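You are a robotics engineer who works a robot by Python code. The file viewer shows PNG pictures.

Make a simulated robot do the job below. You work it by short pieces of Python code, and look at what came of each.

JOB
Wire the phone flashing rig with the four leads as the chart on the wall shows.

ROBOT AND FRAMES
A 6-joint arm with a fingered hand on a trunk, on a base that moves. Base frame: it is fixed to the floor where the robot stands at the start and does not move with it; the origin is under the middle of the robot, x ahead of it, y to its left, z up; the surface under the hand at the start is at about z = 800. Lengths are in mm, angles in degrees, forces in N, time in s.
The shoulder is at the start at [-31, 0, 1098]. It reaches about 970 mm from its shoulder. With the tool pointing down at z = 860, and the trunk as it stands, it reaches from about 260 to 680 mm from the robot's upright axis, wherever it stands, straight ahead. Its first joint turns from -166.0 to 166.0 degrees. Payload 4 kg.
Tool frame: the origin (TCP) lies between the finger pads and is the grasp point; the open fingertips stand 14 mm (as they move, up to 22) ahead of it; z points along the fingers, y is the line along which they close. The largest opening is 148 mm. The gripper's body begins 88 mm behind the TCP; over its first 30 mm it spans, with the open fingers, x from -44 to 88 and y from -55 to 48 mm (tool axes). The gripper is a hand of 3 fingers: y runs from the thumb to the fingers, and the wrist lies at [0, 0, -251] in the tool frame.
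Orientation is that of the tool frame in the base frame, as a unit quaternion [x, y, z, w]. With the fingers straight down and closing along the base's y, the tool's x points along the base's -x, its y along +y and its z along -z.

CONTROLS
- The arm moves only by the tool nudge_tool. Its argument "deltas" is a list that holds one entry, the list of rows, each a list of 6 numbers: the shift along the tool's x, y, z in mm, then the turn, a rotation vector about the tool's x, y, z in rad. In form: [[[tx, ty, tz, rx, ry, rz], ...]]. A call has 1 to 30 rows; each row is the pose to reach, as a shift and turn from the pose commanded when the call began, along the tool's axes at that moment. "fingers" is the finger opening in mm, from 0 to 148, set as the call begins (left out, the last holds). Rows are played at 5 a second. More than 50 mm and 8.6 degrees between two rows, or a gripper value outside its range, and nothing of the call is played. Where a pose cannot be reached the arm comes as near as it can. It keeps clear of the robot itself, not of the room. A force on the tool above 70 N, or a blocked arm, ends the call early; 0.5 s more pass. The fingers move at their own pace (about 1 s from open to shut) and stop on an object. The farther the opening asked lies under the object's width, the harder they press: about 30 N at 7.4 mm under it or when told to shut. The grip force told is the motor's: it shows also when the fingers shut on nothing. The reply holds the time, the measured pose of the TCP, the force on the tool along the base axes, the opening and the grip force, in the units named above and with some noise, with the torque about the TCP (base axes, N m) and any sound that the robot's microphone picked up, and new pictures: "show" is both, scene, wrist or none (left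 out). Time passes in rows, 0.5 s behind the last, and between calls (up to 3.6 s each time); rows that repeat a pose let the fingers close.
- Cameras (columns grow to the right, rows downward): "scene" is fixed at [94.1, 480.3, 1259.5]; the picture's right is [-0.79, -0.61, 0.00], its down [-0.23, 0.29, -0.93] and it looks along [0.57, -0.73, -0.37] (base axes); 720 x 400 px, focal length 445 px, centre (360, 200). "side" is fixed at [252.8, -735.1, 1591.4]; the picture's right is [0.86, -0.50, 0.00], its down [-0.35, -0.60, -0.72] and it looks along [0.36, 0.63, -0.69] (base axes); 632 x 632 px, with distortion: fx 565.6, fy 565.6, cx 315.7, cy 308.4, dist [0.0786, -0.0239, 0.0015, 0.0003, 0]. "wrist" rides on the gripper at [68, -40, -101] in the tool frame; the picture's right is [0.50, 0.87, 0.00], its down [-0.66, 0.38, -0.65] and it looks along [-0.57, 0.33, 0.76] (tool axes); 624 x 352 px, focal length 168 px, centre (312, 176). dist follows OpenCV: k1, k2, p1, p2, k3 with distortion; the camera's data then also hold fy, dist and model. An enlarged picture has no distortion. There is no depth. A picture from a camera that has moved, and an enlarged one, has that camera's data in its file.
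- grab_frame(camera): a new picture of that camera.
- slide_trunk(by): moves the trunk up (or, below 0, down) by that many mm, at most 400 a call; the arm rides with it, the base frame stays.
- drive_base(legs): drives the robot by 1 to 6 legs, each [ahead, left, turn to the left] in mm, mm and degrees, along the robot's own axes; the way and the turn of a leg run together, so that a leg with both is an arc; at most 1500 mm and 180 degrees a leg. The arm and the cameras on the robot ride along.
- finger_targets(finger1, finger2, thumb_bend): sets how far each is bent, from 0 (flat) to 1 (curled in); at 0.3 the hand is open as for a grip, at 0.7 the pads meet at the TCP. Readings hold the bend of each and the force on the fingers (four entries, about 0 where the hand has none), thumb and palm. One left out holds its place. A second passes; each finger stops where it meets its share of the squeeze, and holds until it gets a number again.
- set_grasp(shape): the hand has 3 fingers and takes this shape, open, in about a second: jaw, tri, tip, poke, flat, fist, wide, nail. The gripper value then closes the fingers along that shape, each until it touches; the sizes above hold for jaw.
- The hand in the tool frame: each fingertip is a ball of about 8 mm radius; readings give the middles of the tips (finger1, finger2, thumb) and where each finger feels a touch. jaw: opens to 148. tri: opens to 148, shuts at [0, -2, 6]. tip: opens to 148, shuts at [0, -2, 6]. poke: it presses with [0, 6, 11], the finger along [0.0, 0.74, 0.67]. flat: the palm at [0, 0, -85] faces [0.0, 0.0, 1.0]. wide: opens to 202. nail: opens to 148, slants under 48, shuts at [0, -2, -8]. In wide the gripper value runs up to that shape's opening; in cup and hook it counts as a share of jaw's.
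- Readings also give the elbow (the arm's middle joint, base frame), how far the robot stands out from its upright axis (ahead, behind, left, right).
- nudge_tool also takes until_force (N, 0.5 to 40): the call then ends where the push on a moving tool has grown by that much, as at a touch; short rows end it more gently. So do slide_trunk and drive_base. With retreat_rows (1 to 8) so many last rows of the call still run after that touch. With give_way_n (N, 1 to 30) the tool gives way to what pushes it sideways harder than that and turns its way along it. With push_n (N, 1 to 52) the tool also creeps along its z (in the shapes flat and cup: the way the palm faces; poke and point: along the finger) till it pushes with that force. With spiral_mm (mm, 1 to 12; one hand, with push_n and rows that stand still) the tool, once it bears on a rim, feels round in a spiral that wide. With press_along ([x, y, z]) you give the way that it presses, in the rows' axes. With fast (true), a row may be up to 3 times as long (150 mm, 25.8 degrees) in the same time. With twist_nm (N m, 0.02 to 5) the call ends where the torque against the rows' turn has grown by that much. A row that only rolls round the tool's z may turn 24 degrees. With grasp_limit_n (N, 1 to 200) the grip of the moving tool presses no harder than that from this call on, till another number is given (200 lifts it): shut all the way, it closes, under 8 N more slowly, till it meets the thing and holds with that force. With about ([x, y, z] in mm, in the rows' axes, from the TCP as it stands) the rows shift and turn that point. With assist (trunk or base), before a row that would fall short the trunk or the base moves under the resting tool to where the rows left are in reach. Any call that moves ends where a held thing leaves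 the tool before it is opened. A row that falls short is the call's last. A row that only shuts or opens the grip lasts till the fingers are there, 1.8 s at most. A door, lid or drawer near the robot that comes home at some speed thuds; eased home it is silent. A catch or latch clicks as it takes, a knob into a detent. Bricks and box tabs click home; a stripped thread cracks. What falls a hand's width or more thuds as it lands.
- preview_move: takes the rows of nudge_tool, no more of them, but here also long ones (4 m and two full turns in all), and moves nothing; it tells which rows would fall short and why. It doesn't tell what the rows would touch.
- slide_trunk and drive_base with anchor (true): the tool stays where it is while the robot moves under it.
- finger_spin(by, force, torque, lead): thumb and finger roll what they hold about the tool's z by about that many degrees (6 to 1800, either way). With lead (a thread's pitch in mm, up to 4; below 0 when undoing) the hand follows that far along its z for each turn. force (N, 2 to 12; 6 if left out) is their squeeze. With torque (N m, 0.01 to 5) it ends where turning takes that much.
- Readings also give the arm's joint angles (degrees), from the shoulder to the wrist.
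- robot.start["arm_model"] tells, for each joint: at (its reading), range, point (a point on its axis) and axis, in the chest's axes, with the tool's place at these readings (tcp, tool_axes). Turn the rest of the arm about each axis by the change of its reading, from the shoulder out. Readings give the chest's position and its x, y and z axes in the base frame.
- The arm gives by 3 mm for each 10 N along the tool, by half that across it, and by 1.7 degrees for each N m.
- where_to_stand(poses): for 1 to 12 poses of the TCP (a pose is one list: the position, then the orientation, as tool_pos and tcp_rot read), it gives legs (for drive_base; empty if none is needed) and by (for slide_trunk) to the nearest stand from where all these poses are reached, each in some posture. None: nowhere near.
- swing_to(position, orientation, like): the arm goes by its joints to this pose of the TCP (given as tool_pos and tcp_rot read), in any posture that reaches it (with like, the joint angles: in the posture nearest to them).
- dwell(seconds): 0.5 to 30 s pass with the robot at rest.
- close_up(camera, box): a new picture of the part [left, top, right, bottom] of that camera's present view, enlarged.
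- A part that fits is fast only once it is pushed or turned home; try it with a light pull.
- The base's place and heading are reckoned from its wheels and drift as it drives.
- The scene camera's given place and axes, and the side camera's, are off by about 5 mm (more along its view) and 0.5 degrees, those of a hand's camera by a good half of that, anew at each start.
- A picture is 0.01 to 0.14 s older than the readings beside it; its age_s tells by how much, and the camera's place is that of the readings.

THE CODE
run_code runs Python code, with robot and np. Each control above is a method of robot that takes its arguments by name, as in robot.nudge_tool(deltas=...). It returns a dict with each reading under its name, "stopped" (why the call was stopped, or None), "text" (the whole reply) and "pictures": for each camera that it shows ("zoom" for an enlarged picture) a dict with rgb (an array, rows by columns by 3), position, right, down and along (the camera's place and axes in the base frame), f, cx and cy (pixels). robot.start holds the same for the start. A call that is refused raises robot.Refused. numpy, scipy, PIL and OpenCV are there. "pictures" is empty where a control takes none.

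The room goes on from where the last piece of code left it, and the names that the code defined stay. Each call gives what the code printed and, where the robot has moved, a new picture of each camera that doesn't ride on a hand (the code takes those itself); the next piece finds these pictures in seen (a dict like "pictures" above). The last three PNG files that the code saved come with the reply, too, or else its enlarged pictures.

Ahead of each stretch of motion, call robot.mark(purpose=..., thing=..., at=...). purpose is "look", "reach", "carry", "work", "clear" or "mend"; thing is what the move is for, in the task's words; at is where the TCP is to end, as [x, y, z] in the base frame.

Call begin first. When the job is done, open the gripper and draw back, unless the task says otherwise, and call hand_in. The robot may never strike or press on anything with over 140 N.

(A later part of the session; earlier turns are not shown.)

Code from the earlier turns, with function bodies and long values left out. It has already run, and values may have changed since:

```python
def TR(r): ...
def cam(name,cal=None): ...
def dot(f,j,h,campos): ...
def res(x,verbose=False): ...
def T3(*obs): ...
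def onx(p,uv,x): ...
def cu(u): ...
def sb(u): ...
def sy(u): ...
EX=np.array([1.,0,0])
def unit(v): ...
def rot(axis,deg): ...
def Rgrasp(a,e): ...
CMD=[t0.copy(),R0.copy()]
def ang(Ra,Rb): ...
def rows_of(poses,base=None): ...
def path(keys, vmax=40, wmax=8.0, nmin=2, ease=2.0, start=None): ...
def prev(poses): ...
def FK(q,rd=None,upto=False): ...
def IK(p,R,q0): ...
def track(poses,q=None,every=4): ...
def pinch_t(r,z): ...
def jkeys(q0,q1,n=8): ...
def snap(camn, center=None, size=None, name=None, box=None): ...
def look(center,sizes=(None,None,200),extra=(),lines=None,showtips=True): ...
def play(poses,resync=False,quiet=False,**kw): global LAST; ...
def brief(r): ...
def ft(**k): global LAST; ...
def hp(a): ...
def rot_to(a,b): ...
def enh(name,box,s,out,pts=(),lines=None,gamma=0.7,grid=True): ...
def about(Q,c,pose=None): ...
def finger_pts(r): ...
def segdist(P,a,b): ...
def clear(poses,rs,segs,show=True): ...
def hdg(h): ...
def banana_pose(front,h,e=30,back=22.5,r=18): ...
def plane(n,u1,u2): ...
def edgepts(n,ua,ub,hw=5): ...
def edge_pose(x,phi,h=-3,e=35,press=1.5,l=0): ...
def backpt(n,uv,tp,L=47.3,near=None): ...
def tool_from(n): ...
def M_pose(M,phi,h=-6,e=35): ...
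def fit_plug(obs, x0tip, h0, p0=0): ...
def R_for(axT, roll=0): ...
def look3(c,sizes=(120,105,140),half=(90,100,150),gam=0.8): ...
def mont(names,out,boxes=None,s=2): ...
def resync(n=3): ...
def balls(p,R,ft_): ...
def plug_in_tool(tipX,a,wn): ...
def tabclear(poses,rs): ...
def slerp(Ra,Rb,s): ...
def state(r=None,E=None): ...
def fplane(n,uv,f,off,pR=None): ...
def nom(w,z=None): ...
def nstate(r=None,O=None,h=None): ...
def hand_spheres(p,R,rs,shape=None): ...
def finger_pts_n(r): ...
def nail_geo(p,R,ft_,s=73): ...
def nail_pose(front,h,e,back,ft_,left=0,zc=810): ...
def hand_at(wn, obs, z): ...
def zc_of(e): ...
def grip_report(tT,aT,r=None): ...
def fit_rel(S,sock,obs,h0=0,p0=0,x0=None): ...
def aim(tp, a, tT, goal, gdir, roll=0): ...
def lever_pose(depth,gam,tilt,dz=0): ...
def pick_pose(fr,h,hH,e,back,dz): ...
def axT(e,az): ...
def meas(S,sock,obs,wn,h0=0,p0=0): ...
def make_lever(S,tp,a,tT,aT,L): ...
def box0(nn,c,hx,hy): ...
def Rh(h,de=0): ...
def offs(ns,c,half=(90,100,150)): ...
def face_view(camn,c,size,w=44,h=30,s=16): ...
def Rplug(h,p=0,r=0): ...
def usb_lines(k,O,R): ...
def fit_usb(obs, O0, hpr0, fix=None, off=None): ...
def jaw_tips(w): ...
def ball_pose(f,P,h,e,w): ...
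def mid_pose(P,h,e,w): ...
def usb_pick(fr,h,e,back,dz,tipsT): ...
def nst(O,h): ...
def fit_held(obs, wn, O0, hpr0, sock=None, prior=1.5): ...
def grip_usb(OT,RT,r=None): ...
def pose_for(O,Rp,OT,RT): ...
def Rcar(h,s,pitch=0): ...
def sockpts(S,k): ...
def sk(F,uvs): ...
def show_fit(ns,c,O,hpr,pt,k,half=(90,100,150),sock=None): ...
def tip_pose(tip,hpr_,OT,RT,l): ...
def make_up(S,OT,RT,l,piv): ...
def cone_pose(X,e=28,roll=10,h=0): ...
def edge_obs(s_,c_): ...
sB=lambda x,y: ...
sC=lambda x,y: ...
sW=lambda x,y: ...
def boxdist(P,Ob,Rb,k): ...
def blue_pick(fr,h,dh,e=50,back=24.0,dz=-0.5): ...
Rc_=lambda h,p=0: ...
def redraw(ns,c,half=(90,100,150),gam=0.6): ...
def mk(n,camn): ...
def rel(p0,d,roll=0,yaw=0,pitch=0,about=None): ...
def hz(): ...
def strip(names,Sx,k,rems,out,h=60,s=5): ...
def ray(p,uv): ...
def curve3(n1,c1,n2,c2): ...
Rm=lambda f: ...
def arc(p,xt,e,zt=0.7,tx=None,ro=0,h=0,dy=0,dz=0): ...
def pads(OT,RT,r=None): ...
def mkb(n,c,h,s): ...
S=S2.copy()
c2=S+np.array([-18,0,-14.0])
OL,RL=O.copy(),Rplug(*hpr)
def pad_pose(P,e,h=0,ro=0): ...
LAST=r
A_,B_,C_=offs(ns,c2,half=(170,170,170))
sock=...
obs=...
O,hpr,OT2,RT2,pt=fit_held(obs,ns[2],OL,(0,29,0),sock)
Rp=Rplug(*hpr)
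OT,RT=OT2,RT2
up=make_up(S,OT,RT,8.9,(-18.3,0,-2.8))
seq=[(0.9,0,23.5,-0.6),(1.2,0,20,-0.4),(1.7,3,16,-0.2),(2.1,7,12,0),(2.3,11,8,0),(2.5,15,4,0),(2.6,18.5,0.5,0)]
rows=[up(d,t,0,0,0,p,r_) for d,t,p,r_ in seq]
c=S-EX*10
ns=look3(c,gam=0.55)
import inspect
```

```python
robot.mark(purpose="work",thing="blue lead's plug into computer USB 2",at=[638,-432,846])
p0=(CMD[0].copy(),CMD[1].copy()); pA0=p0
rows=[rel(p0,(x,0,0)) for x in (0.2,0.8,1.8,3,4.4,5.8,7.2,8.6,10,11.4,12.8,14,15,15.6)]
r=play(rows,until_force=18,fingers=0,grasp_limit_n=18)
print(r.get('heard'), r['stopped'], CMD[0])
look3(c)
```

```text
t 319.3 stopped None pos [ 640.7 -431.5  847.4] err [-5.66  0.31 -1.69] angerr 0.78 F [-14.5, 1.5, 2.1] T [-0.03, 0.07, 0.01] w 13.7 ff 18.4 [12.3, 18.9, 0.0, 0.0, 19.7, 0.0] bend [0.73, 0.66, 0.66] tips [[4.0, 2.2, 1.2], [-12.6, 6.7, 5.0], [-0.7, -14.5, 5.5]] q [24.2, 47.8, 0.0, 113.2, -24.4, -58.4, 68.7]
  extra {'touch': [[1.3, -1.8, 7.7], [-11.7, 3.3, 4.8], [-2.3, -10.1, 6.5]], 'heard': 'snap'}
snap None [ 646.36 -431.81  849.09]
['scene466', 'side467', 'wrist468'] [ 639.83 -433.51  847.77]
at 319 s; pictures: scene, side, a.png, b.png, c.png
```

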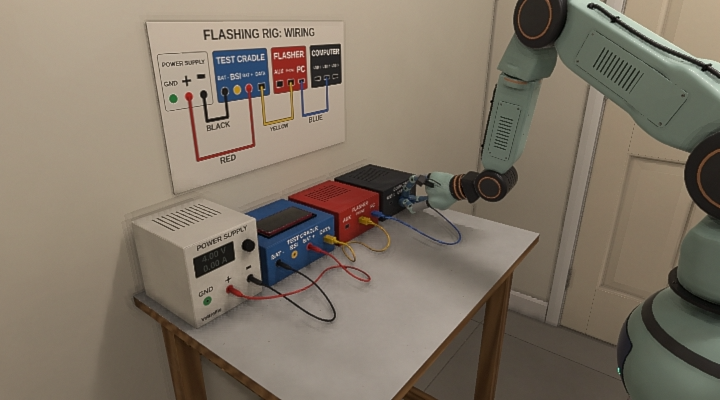

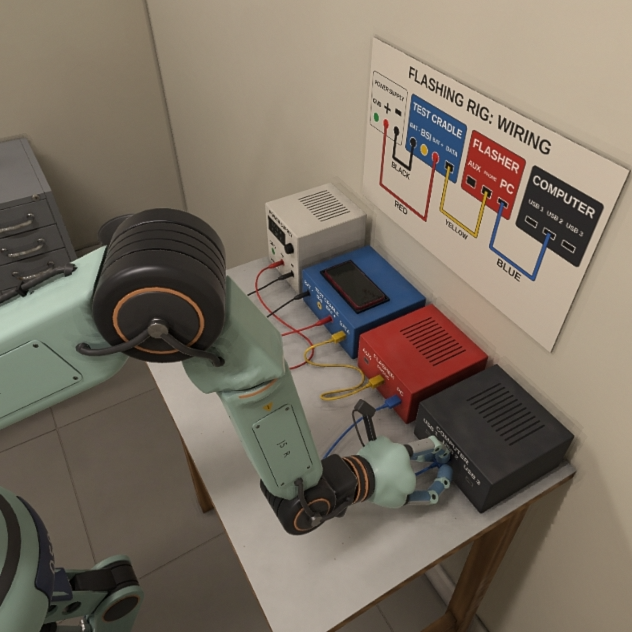

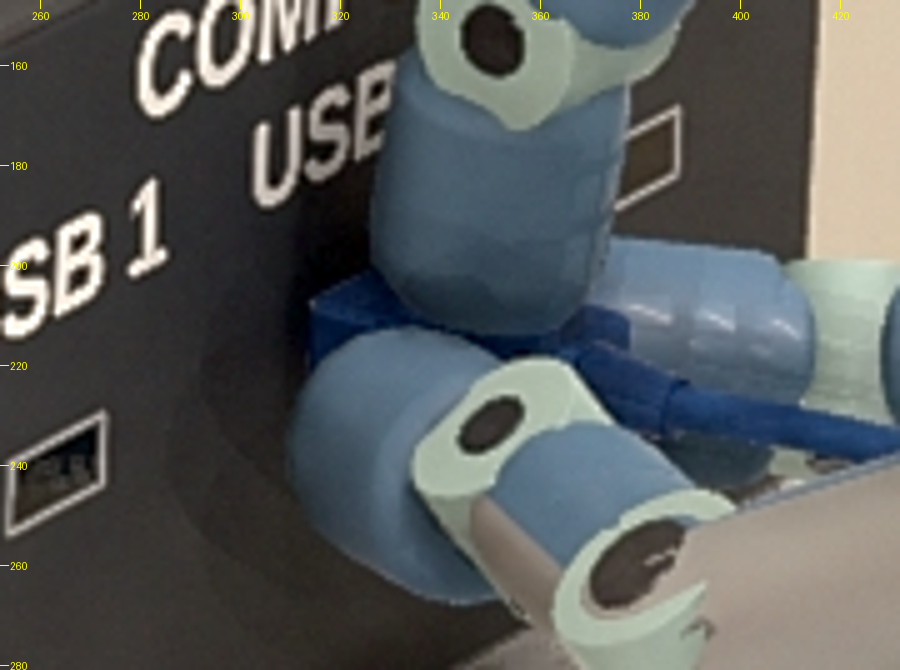

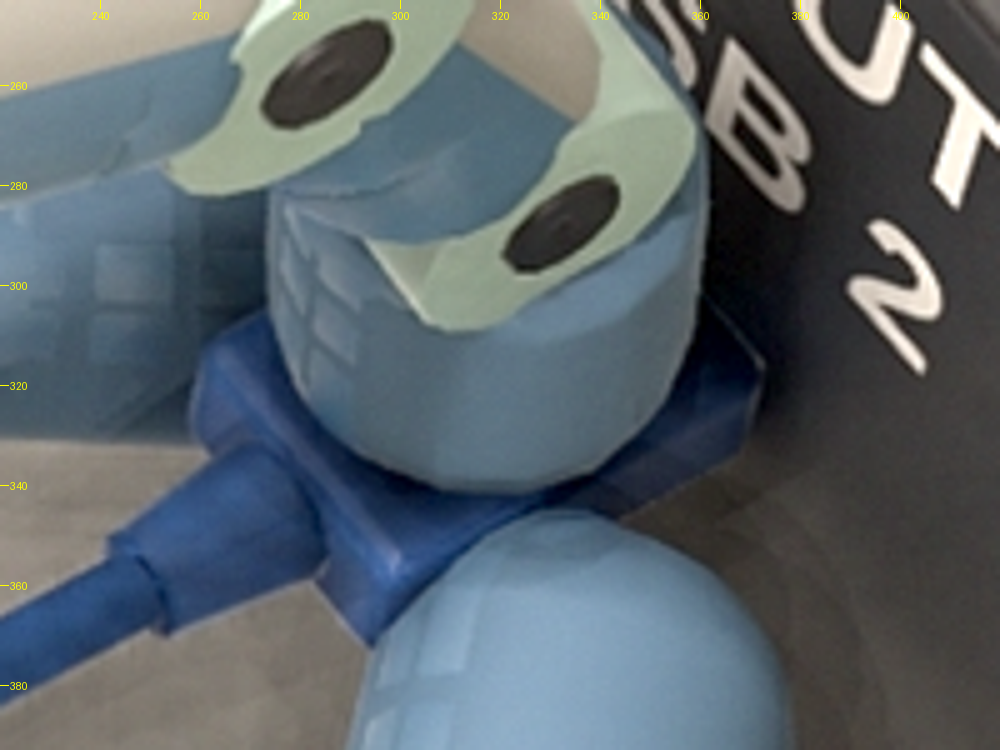

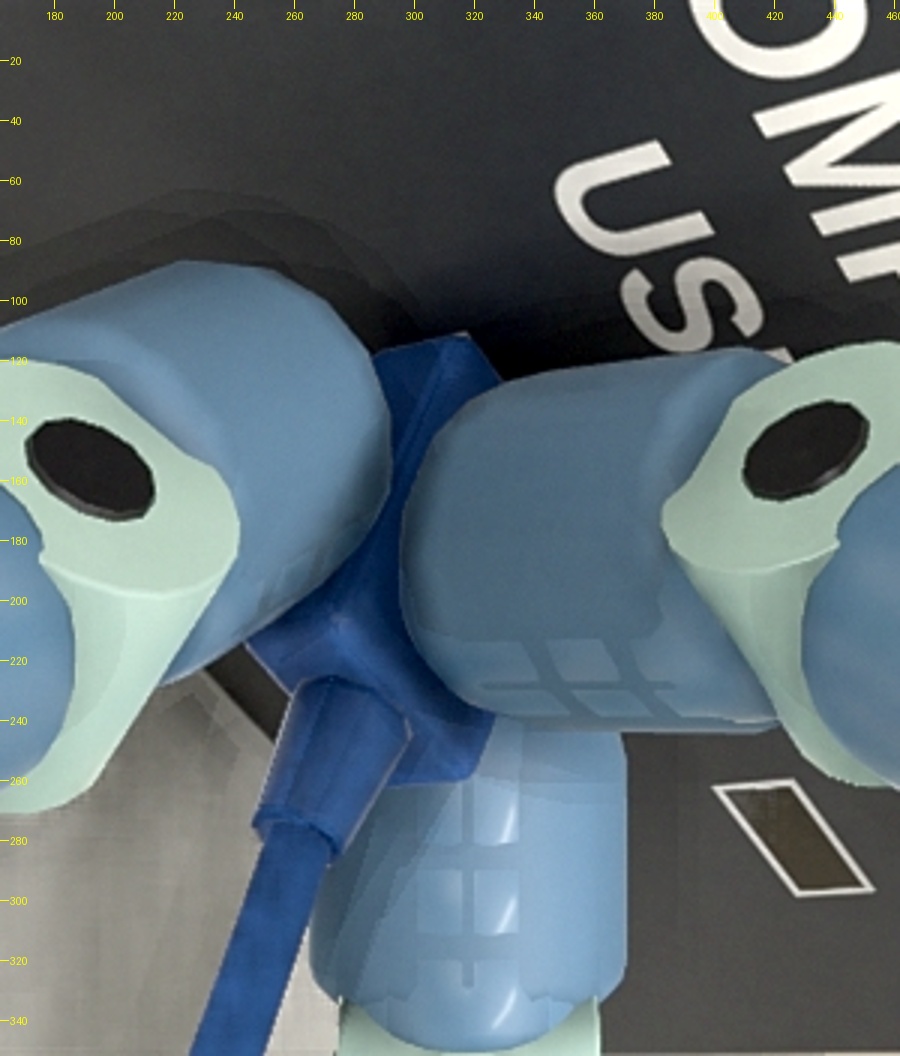

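```python
p0=(CMD[0].copy(),CMD[1].copy())
rows=[rel(p0,(-x,0,0)) for x in (2,4.5,6.8,8.4,9.3,9.6,9.6)]
r=play(rows,grasp_limit_n=10)
print(r.get('heard'), r['stopped'], CMD[0])
look3(c)
```

```text
t 320.9 stopped None pos [ 638.2 -430.2  846.9] err [ 1.44  1.61 -2.19] angerr 0.61 F [2.0, -0.1, 0.6] T [0.02, -0.01, 0.06] w 13.2 ff 9.8 [1.4, 12.1, 0.0, 0.0, 12.5, 0.0] bend [0.72, 0.66, 0.66] tips [[5.8, 3.1, 1.9], [-12.6, 8.0, 6.1], [-0.6, -15.0, 5.5]] q [24.4, 47.9, 0.0, 113.7, -24.4, -59.3, 68.4]
  extra {'touch': [[0.0, -1.0, 5.1], [-11.0, 4.4, 5.1], [-2.7, -9.7, 6.4]]}
None None [ 636.76 -431.81  849.09]
['scene469', 'side470', 'wrist471'] [ 638.78 -431.87  847.28]
at 321 s; pictures: scene, side, a.png, b.png, c.png
```

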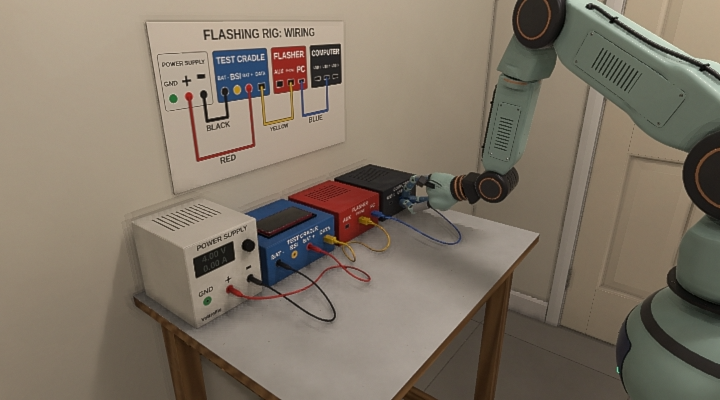

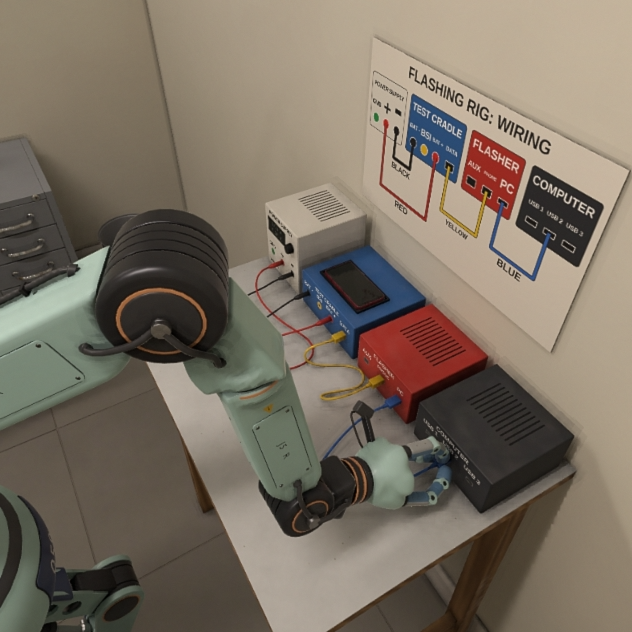

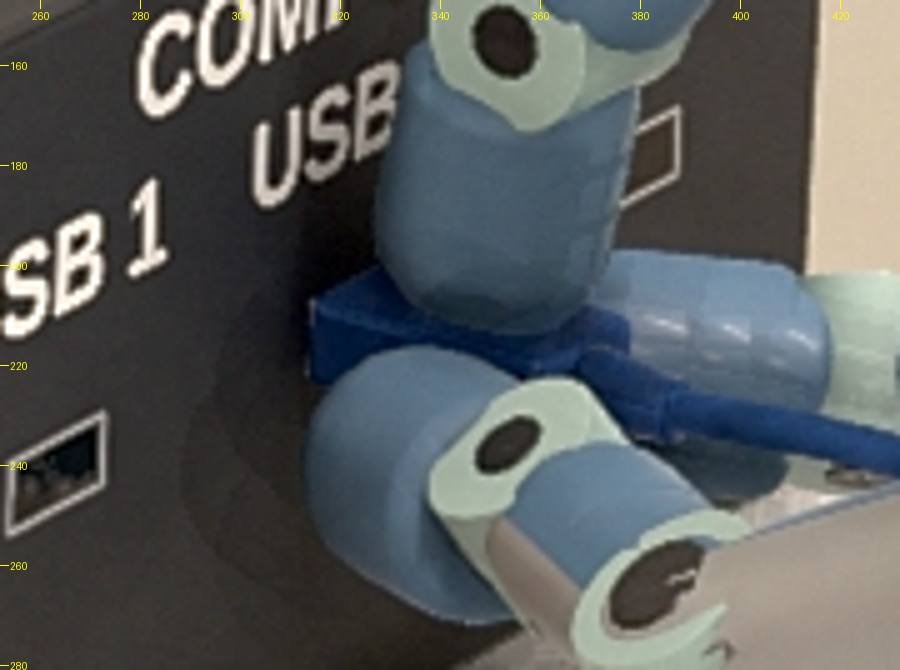

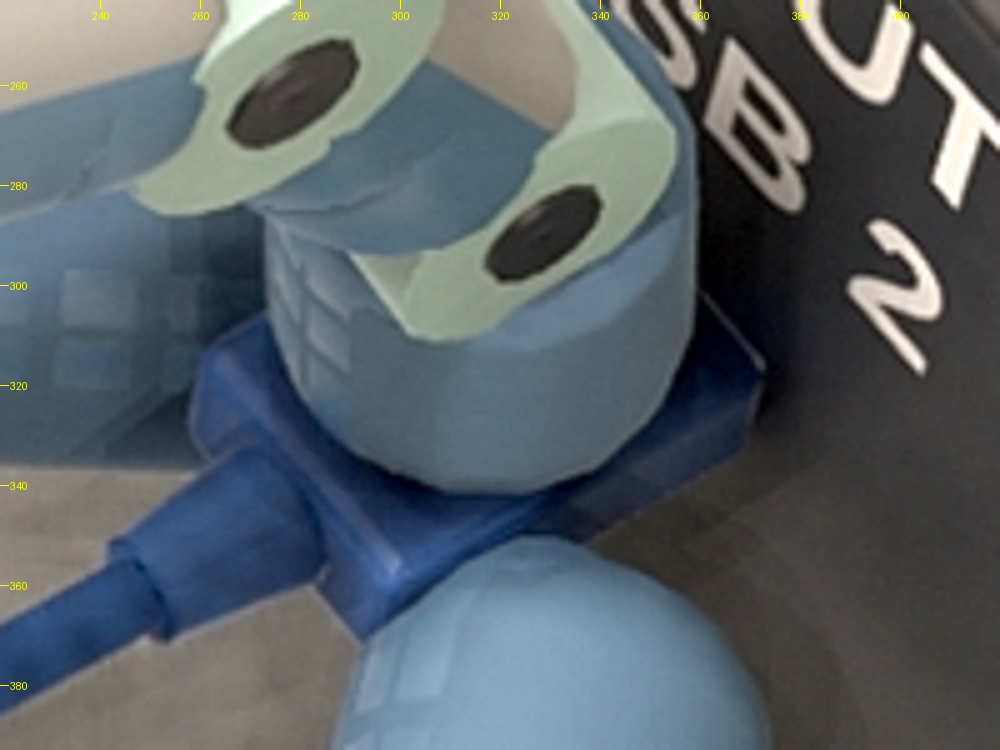

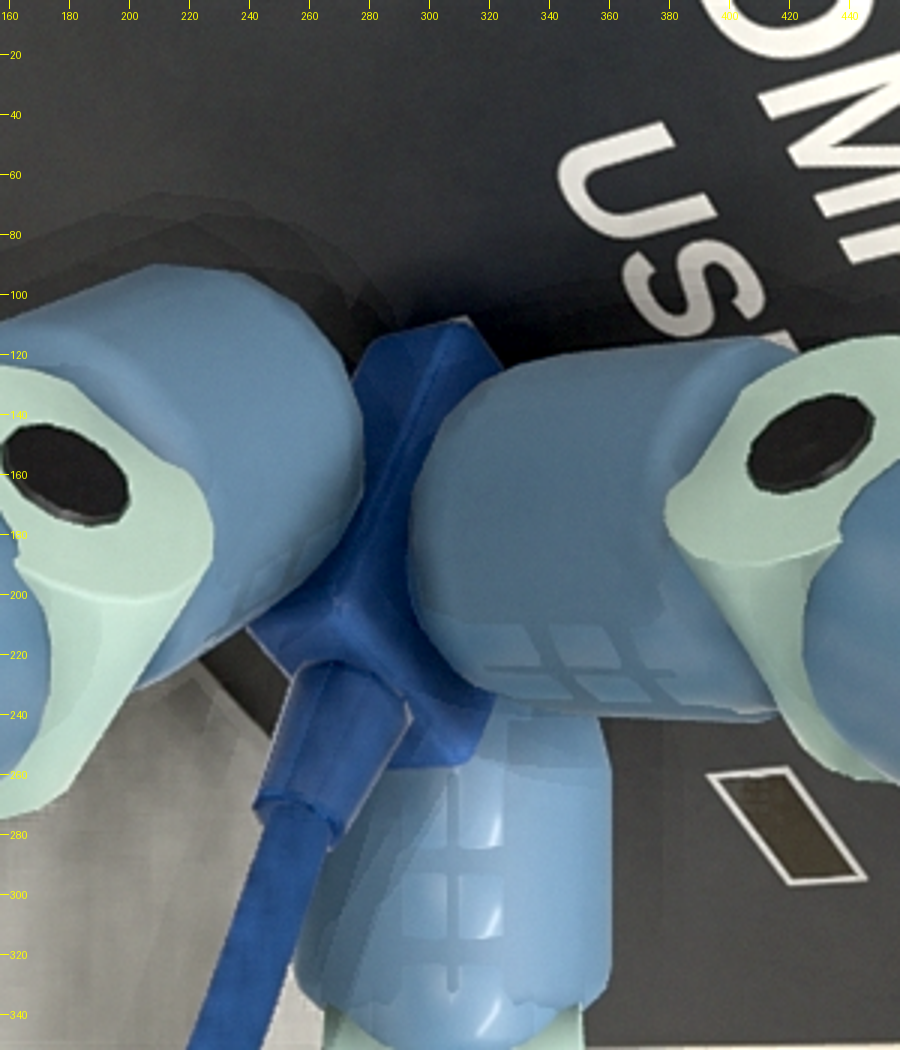

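```python
p0=(CMD[0].copy(),CMD[1].copy())
rows=[rel(p0,(-x,0,0)) for x in (0.7,1.2,1.2)]
r=play(rows)
print(r.get('heard'), r['stopped'], CMD[0])
look3(c)
```

```text
t 321.6 stopped None pos [ 636.3 -430.5  847.7] err [ 0.74  1.31 -1.39] angerr 0.61 F [5.1, 0.9, -0.1] T [0.02, -0.05, 0.03] w 12.5 ff 10.2 [1.2, 11.6, 0.1, 0.0, 12.5, 0.0] bend [0.71, 0.66, 0.67] tips [[6.3, 3.5, 2.3], [-12.6, 8.0, 6.1], [-0.6, -15.0, 5.5]] q [24.4, 47.7, 0.0, 114.0, -24.5, -59.4, 68.4]
  extra {'touch': [[0.1, -0.1, 5.7], [-11.1, 3.5, 6.0], [-1.6, -9.9, 6.2]]}
None None [ 635.56 -431.81  849.09]
['scene472', 'side473', 'wrist474'] [ 638.35 -432.29  847.87]
at 322 s; pictures: scene, side, a.png, b.png, c.png
```

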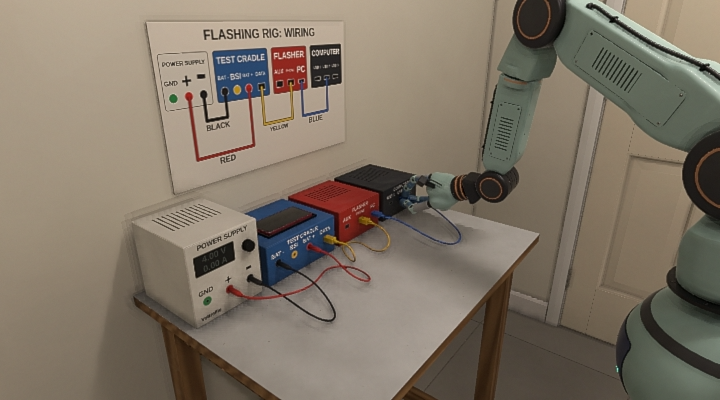

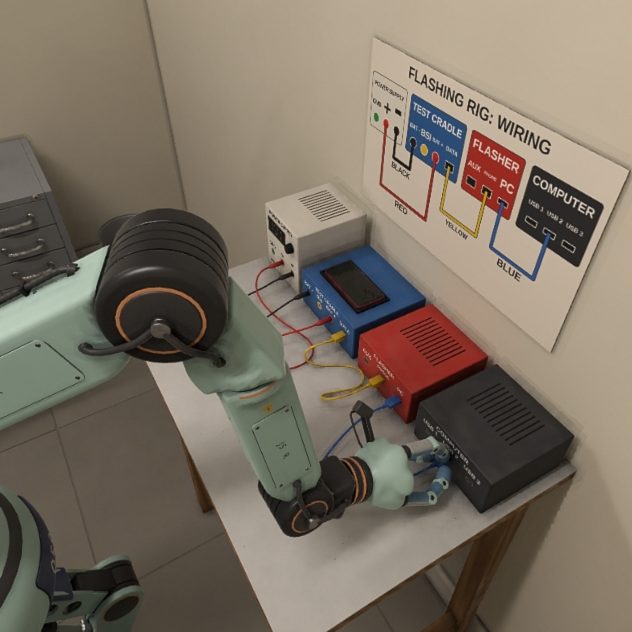

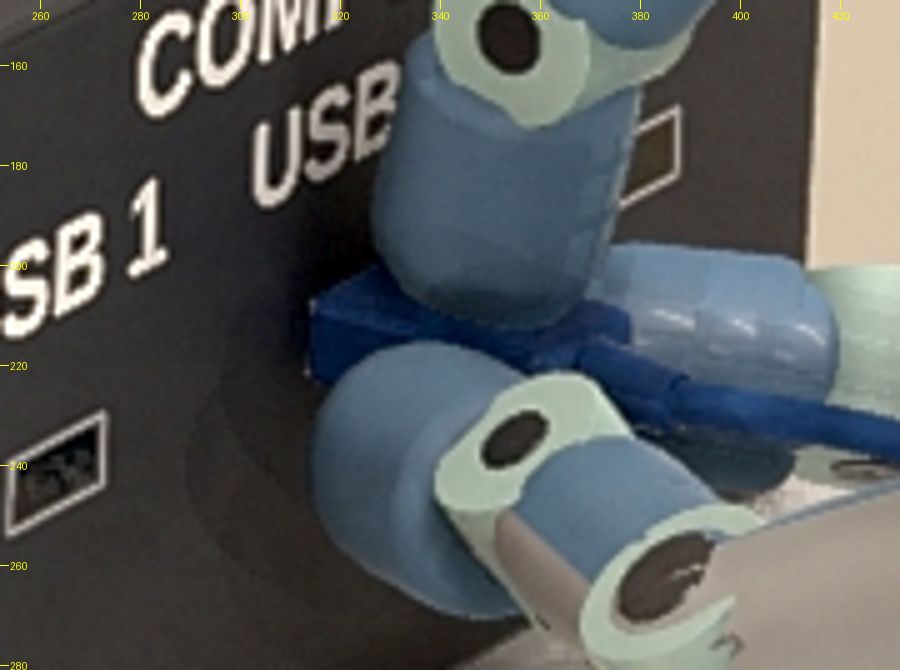

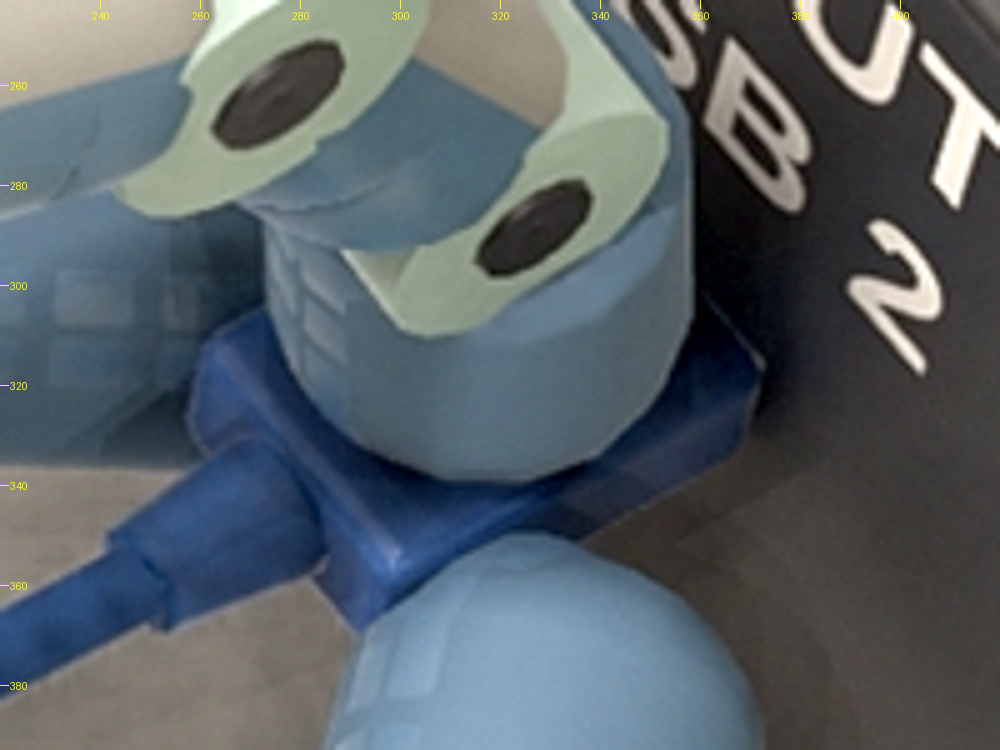

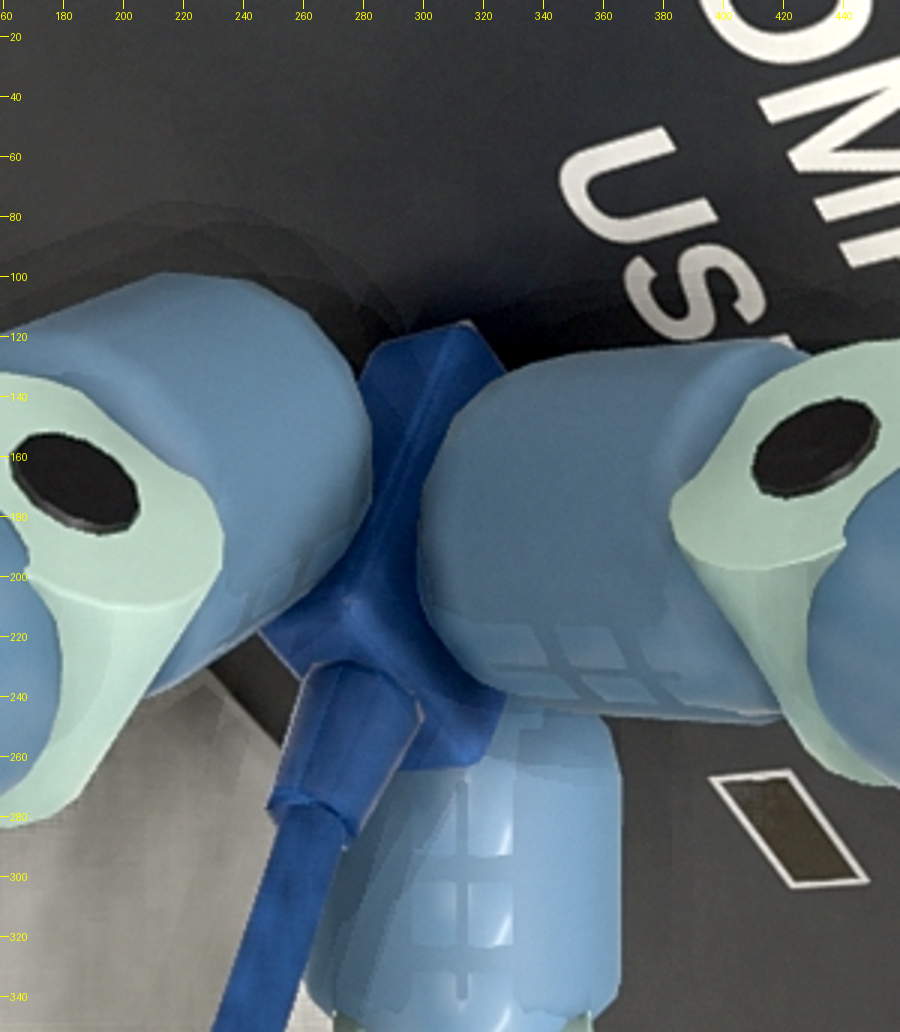

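```python
robot.mark(purpose="clear",thing="blue lead's plug in computer USB 2",at=[520,-410,960])
r=robot.finger_targets(finger2=0.62,thumb_bend=0.62)
brief(r); LAST=r
p0=(CMD[0].copy(),CMD[1].copy())
rows=[rel(p0,d) for d in ((-2,0,2.5),(-7,0,8),(-18,-1,19),(-35,-3,35))]
r=play(rows,until_force=6)
look3(c)
```

```text
t 322.5 stopped None pos [ 637.6 -430.7  847.6] err [ 2.04  1.11 -1.49] angerr 0.61 F [0.9, -0.2, -1.0] T [-0.01, -0.01, -0.01] w 13.2 ff 0.1 [0.0, 0.0, 0.0, 0.0, 0.1, 0.1] bend [0.72, 0.62, 0.62] tips [[5.6, 3.5, 1.9], [-18.5, 12.0, 5.3], [0.3, -24.3, 5.8]] q [24.5, 47.6, 0.0, 114.2, -24.5, -59.5, 68.3]
  extra {'mean force': [1.72, 0.0, 0.18]}
t 325.0 stopped None pos [ 601.6 -432.9  881.2] err [ 1.04  1.91 -2.89] angerr 0.61 F [-0.5, -0.4, -0.4] T [0.03, 0.01, 0.01] w 11.8 ff 0.0 [0.0, 0.0, 0.0, 0.0, 0.0, 0.0] bend [0.71, 0.62, 0.62] tips [[5.4, 4.1, 3.5], [-20.0, 10.9, 4.7], [-0.1, -22.6, 5.6]] q [26.9, 41.4, 0.0, 121.8, -26.8, -61.0, 68.4]
['scene475', 'side476', 'wrist477'] [ 601.14 -433.58  881.24]
at 325 s; pictures: scene, side, a.png, b.png, c.png
```

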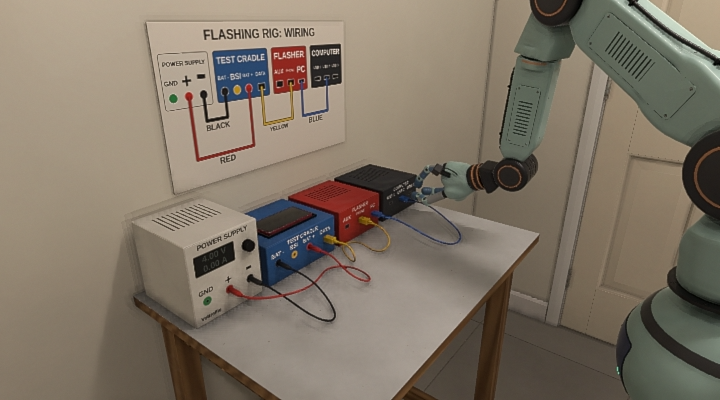

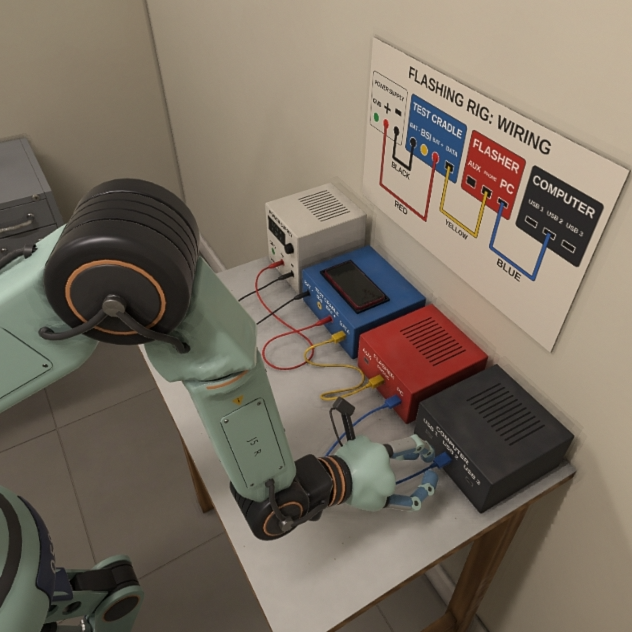

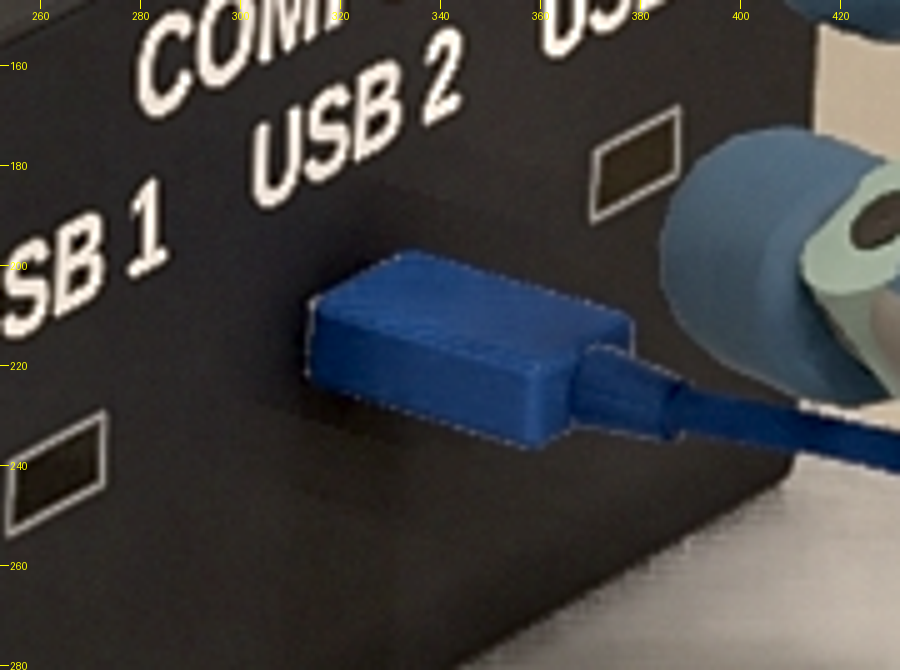

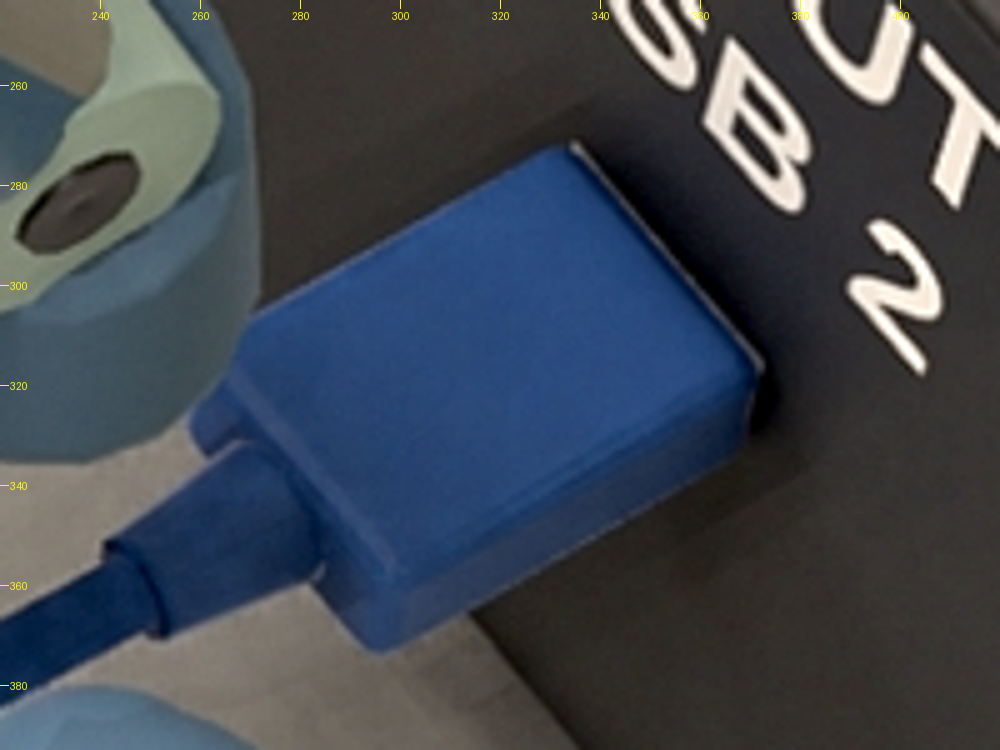

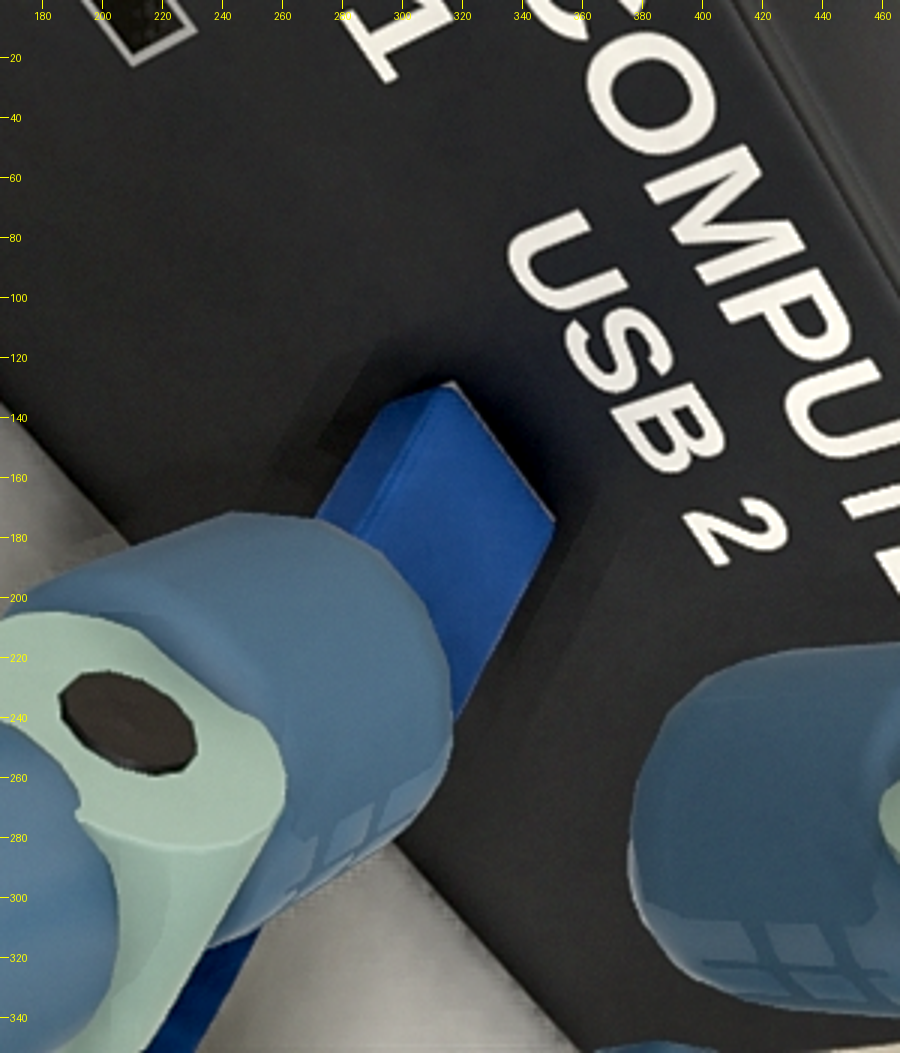

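```python
p0=(CMD[0].copy(),CMD[1].copy())
ds=[(-8,1,10),(-22,4,30),(-38,9,54),(-54,15,78),(-67,20,97),(-76,23,110),(-80,25,116)]
rows=[rel(p0,d) for d in ds]
def todelta(p):
    from scipy.spatial.transform import Rotation as Ro
    return list(map(float,np.r_[p0[1].T@(p[0]-p0[0]),Ro.from_matrix(p0[1].T@p[1]).as_rotvec()]))
pv=robot.preview_move(deltas=[[todelta(p) for p in rows]])
print(pv['text'][:600])
```

```text
every row is in reach
fingertips at the last pose, as now bent (base frame): [[528.0, -410.0, 1005.0], [522.0, -428.0, 986.0], [525.0, -389.0, 986.0]]
at 325 s; pictures: scene, side
```

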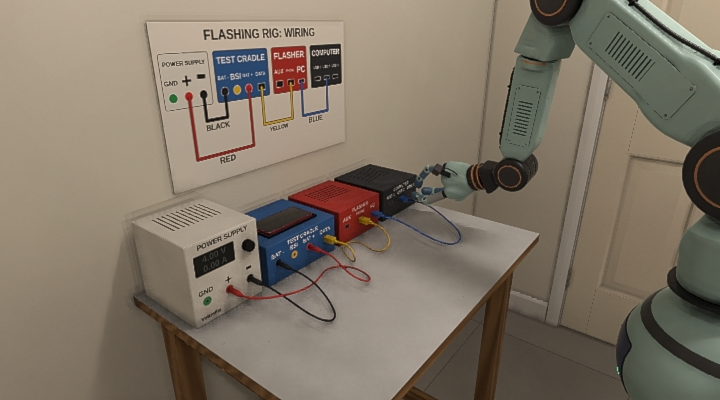

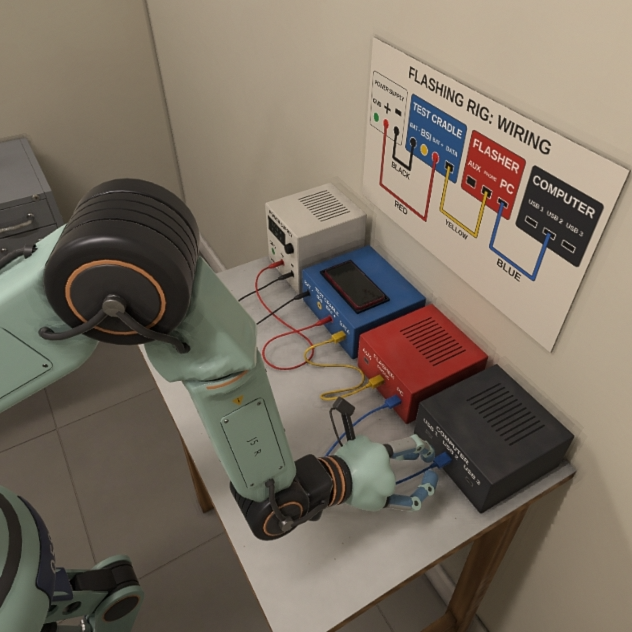

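```python
robot.mark(purpose="clear",thing="the wired flashing rig",at=[521,-410,1000])
r=play(rows,fingers=100,grasp_limit_n=200)
from PIL import Image
def cu(camera,box,name,scale=2):
    z=robot.close_up(camera=camera,box=box)['pictures']['zoom']['rgb']
    im=Image.fromarray(np.asarray(z).astype(np.uint8))
    im=im.resize((int(im.width*scale),int(im.height*scale)),Image.LANCZOS); im.save(name)
cu('scene',[195,225,339,305],'a.png',1.6)
cu('scene',[300,175,444,255],'b.png',1.6)
cu('side',[250,250,480,480],'c.png',1.7)
```

```text
t 326.8 stopped None pos [ 523.2 -409.5  998.5] err [ 2.64  0.31 -1.59] angerr 0.61 F [0.4, -0.7, -0.2] T [-0.03, 0.01, 0.02] w 97.8 ff 0.0 [0.1, 0.0, 0.0, 0.1, 0.1, 0.1] bend [0.43, 0.43, 0.44] tips [[51.4, 28.0, 6.0], [-49.9, 28.6, 6.2], [0.3, -58.4, 6.4]] q [31.1, 17.7, 0.0, 140.0, -33.1, -56.9, 73.0]
at 327 s; pictures: scene, side, a.png, b.png, c.png
```

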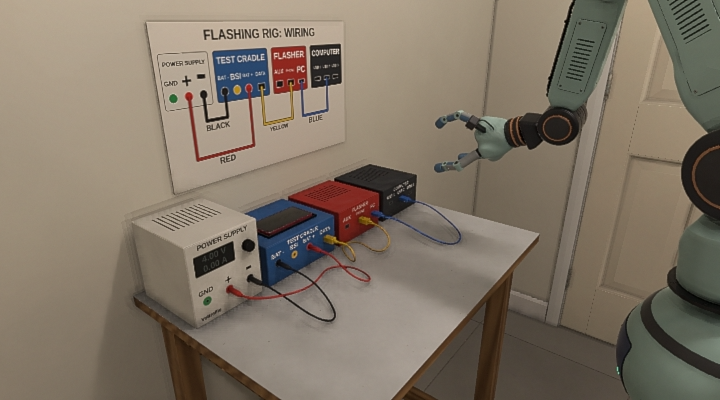

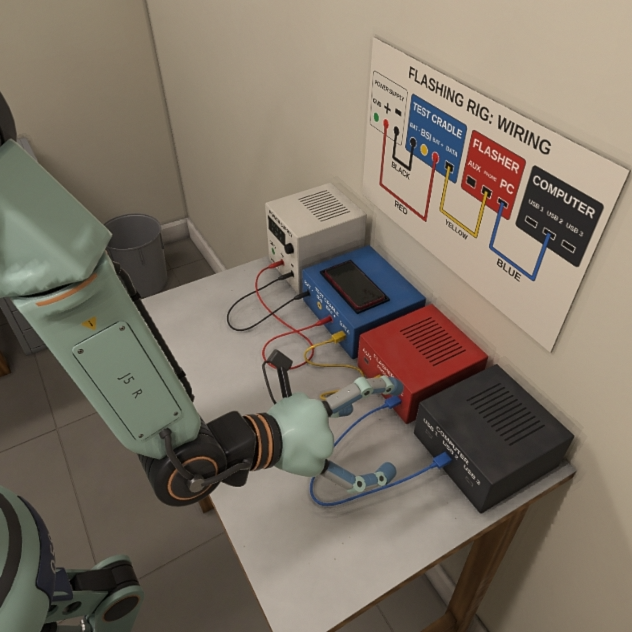

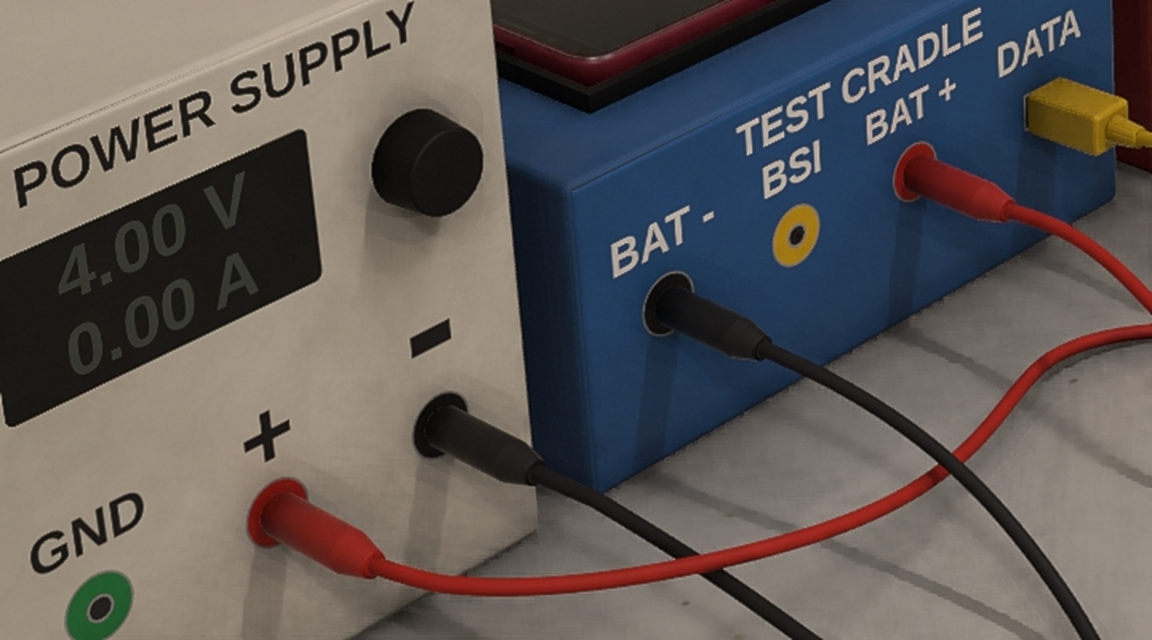

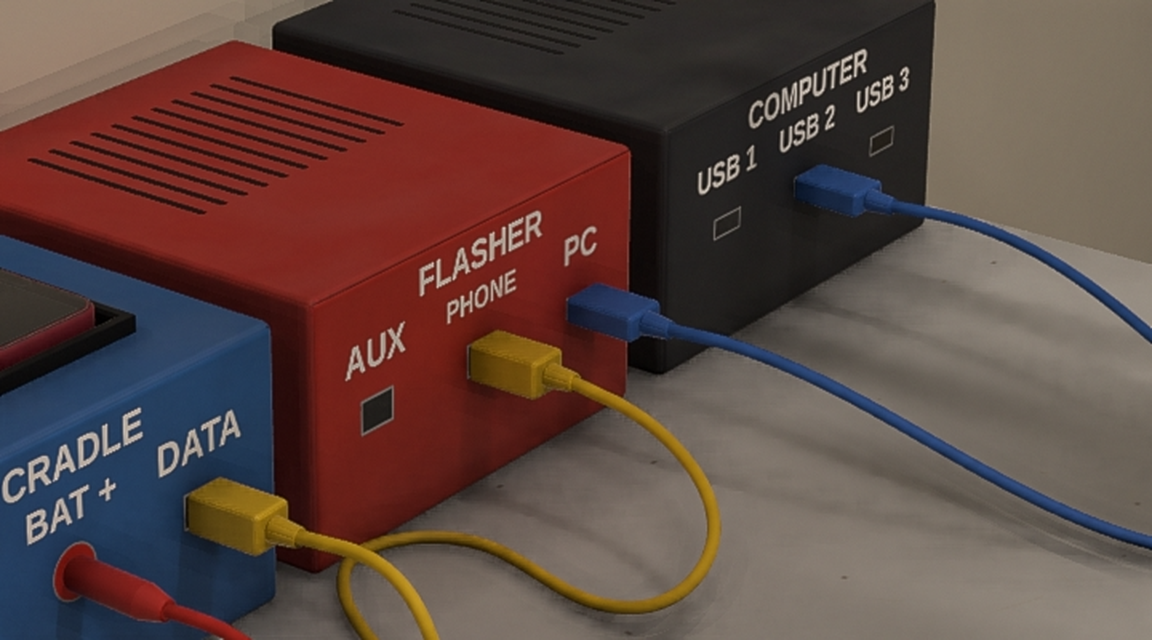

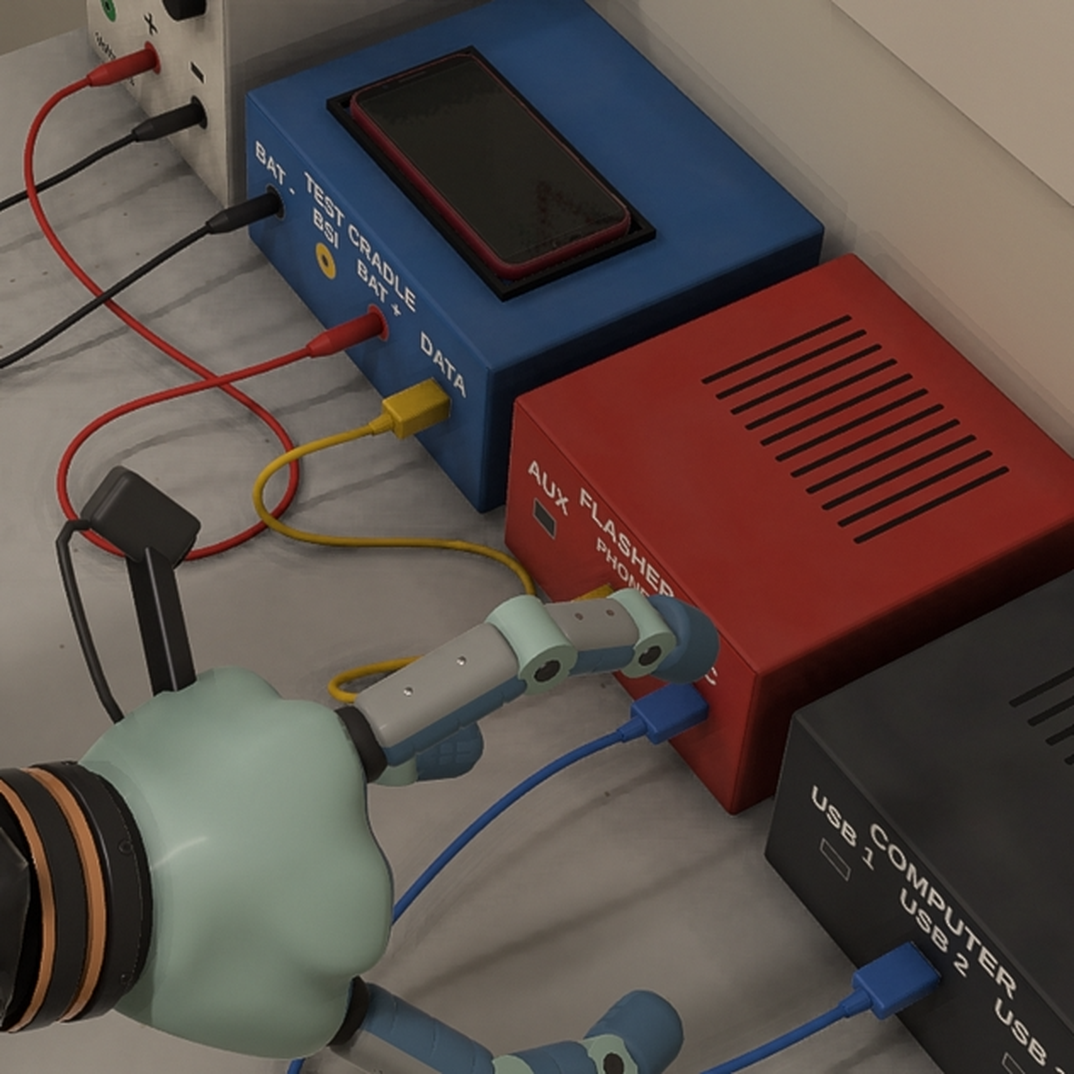

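```python
cu('side',[360,40,630,310],'a.png',1.6)
cu('scene',[312,208,392,252],'b.png',1.7)
cu('side',[310,310,365,365],'c.png',1.4)
```

```text
at 327 s; pictures: a.png, b.png, c.png
```

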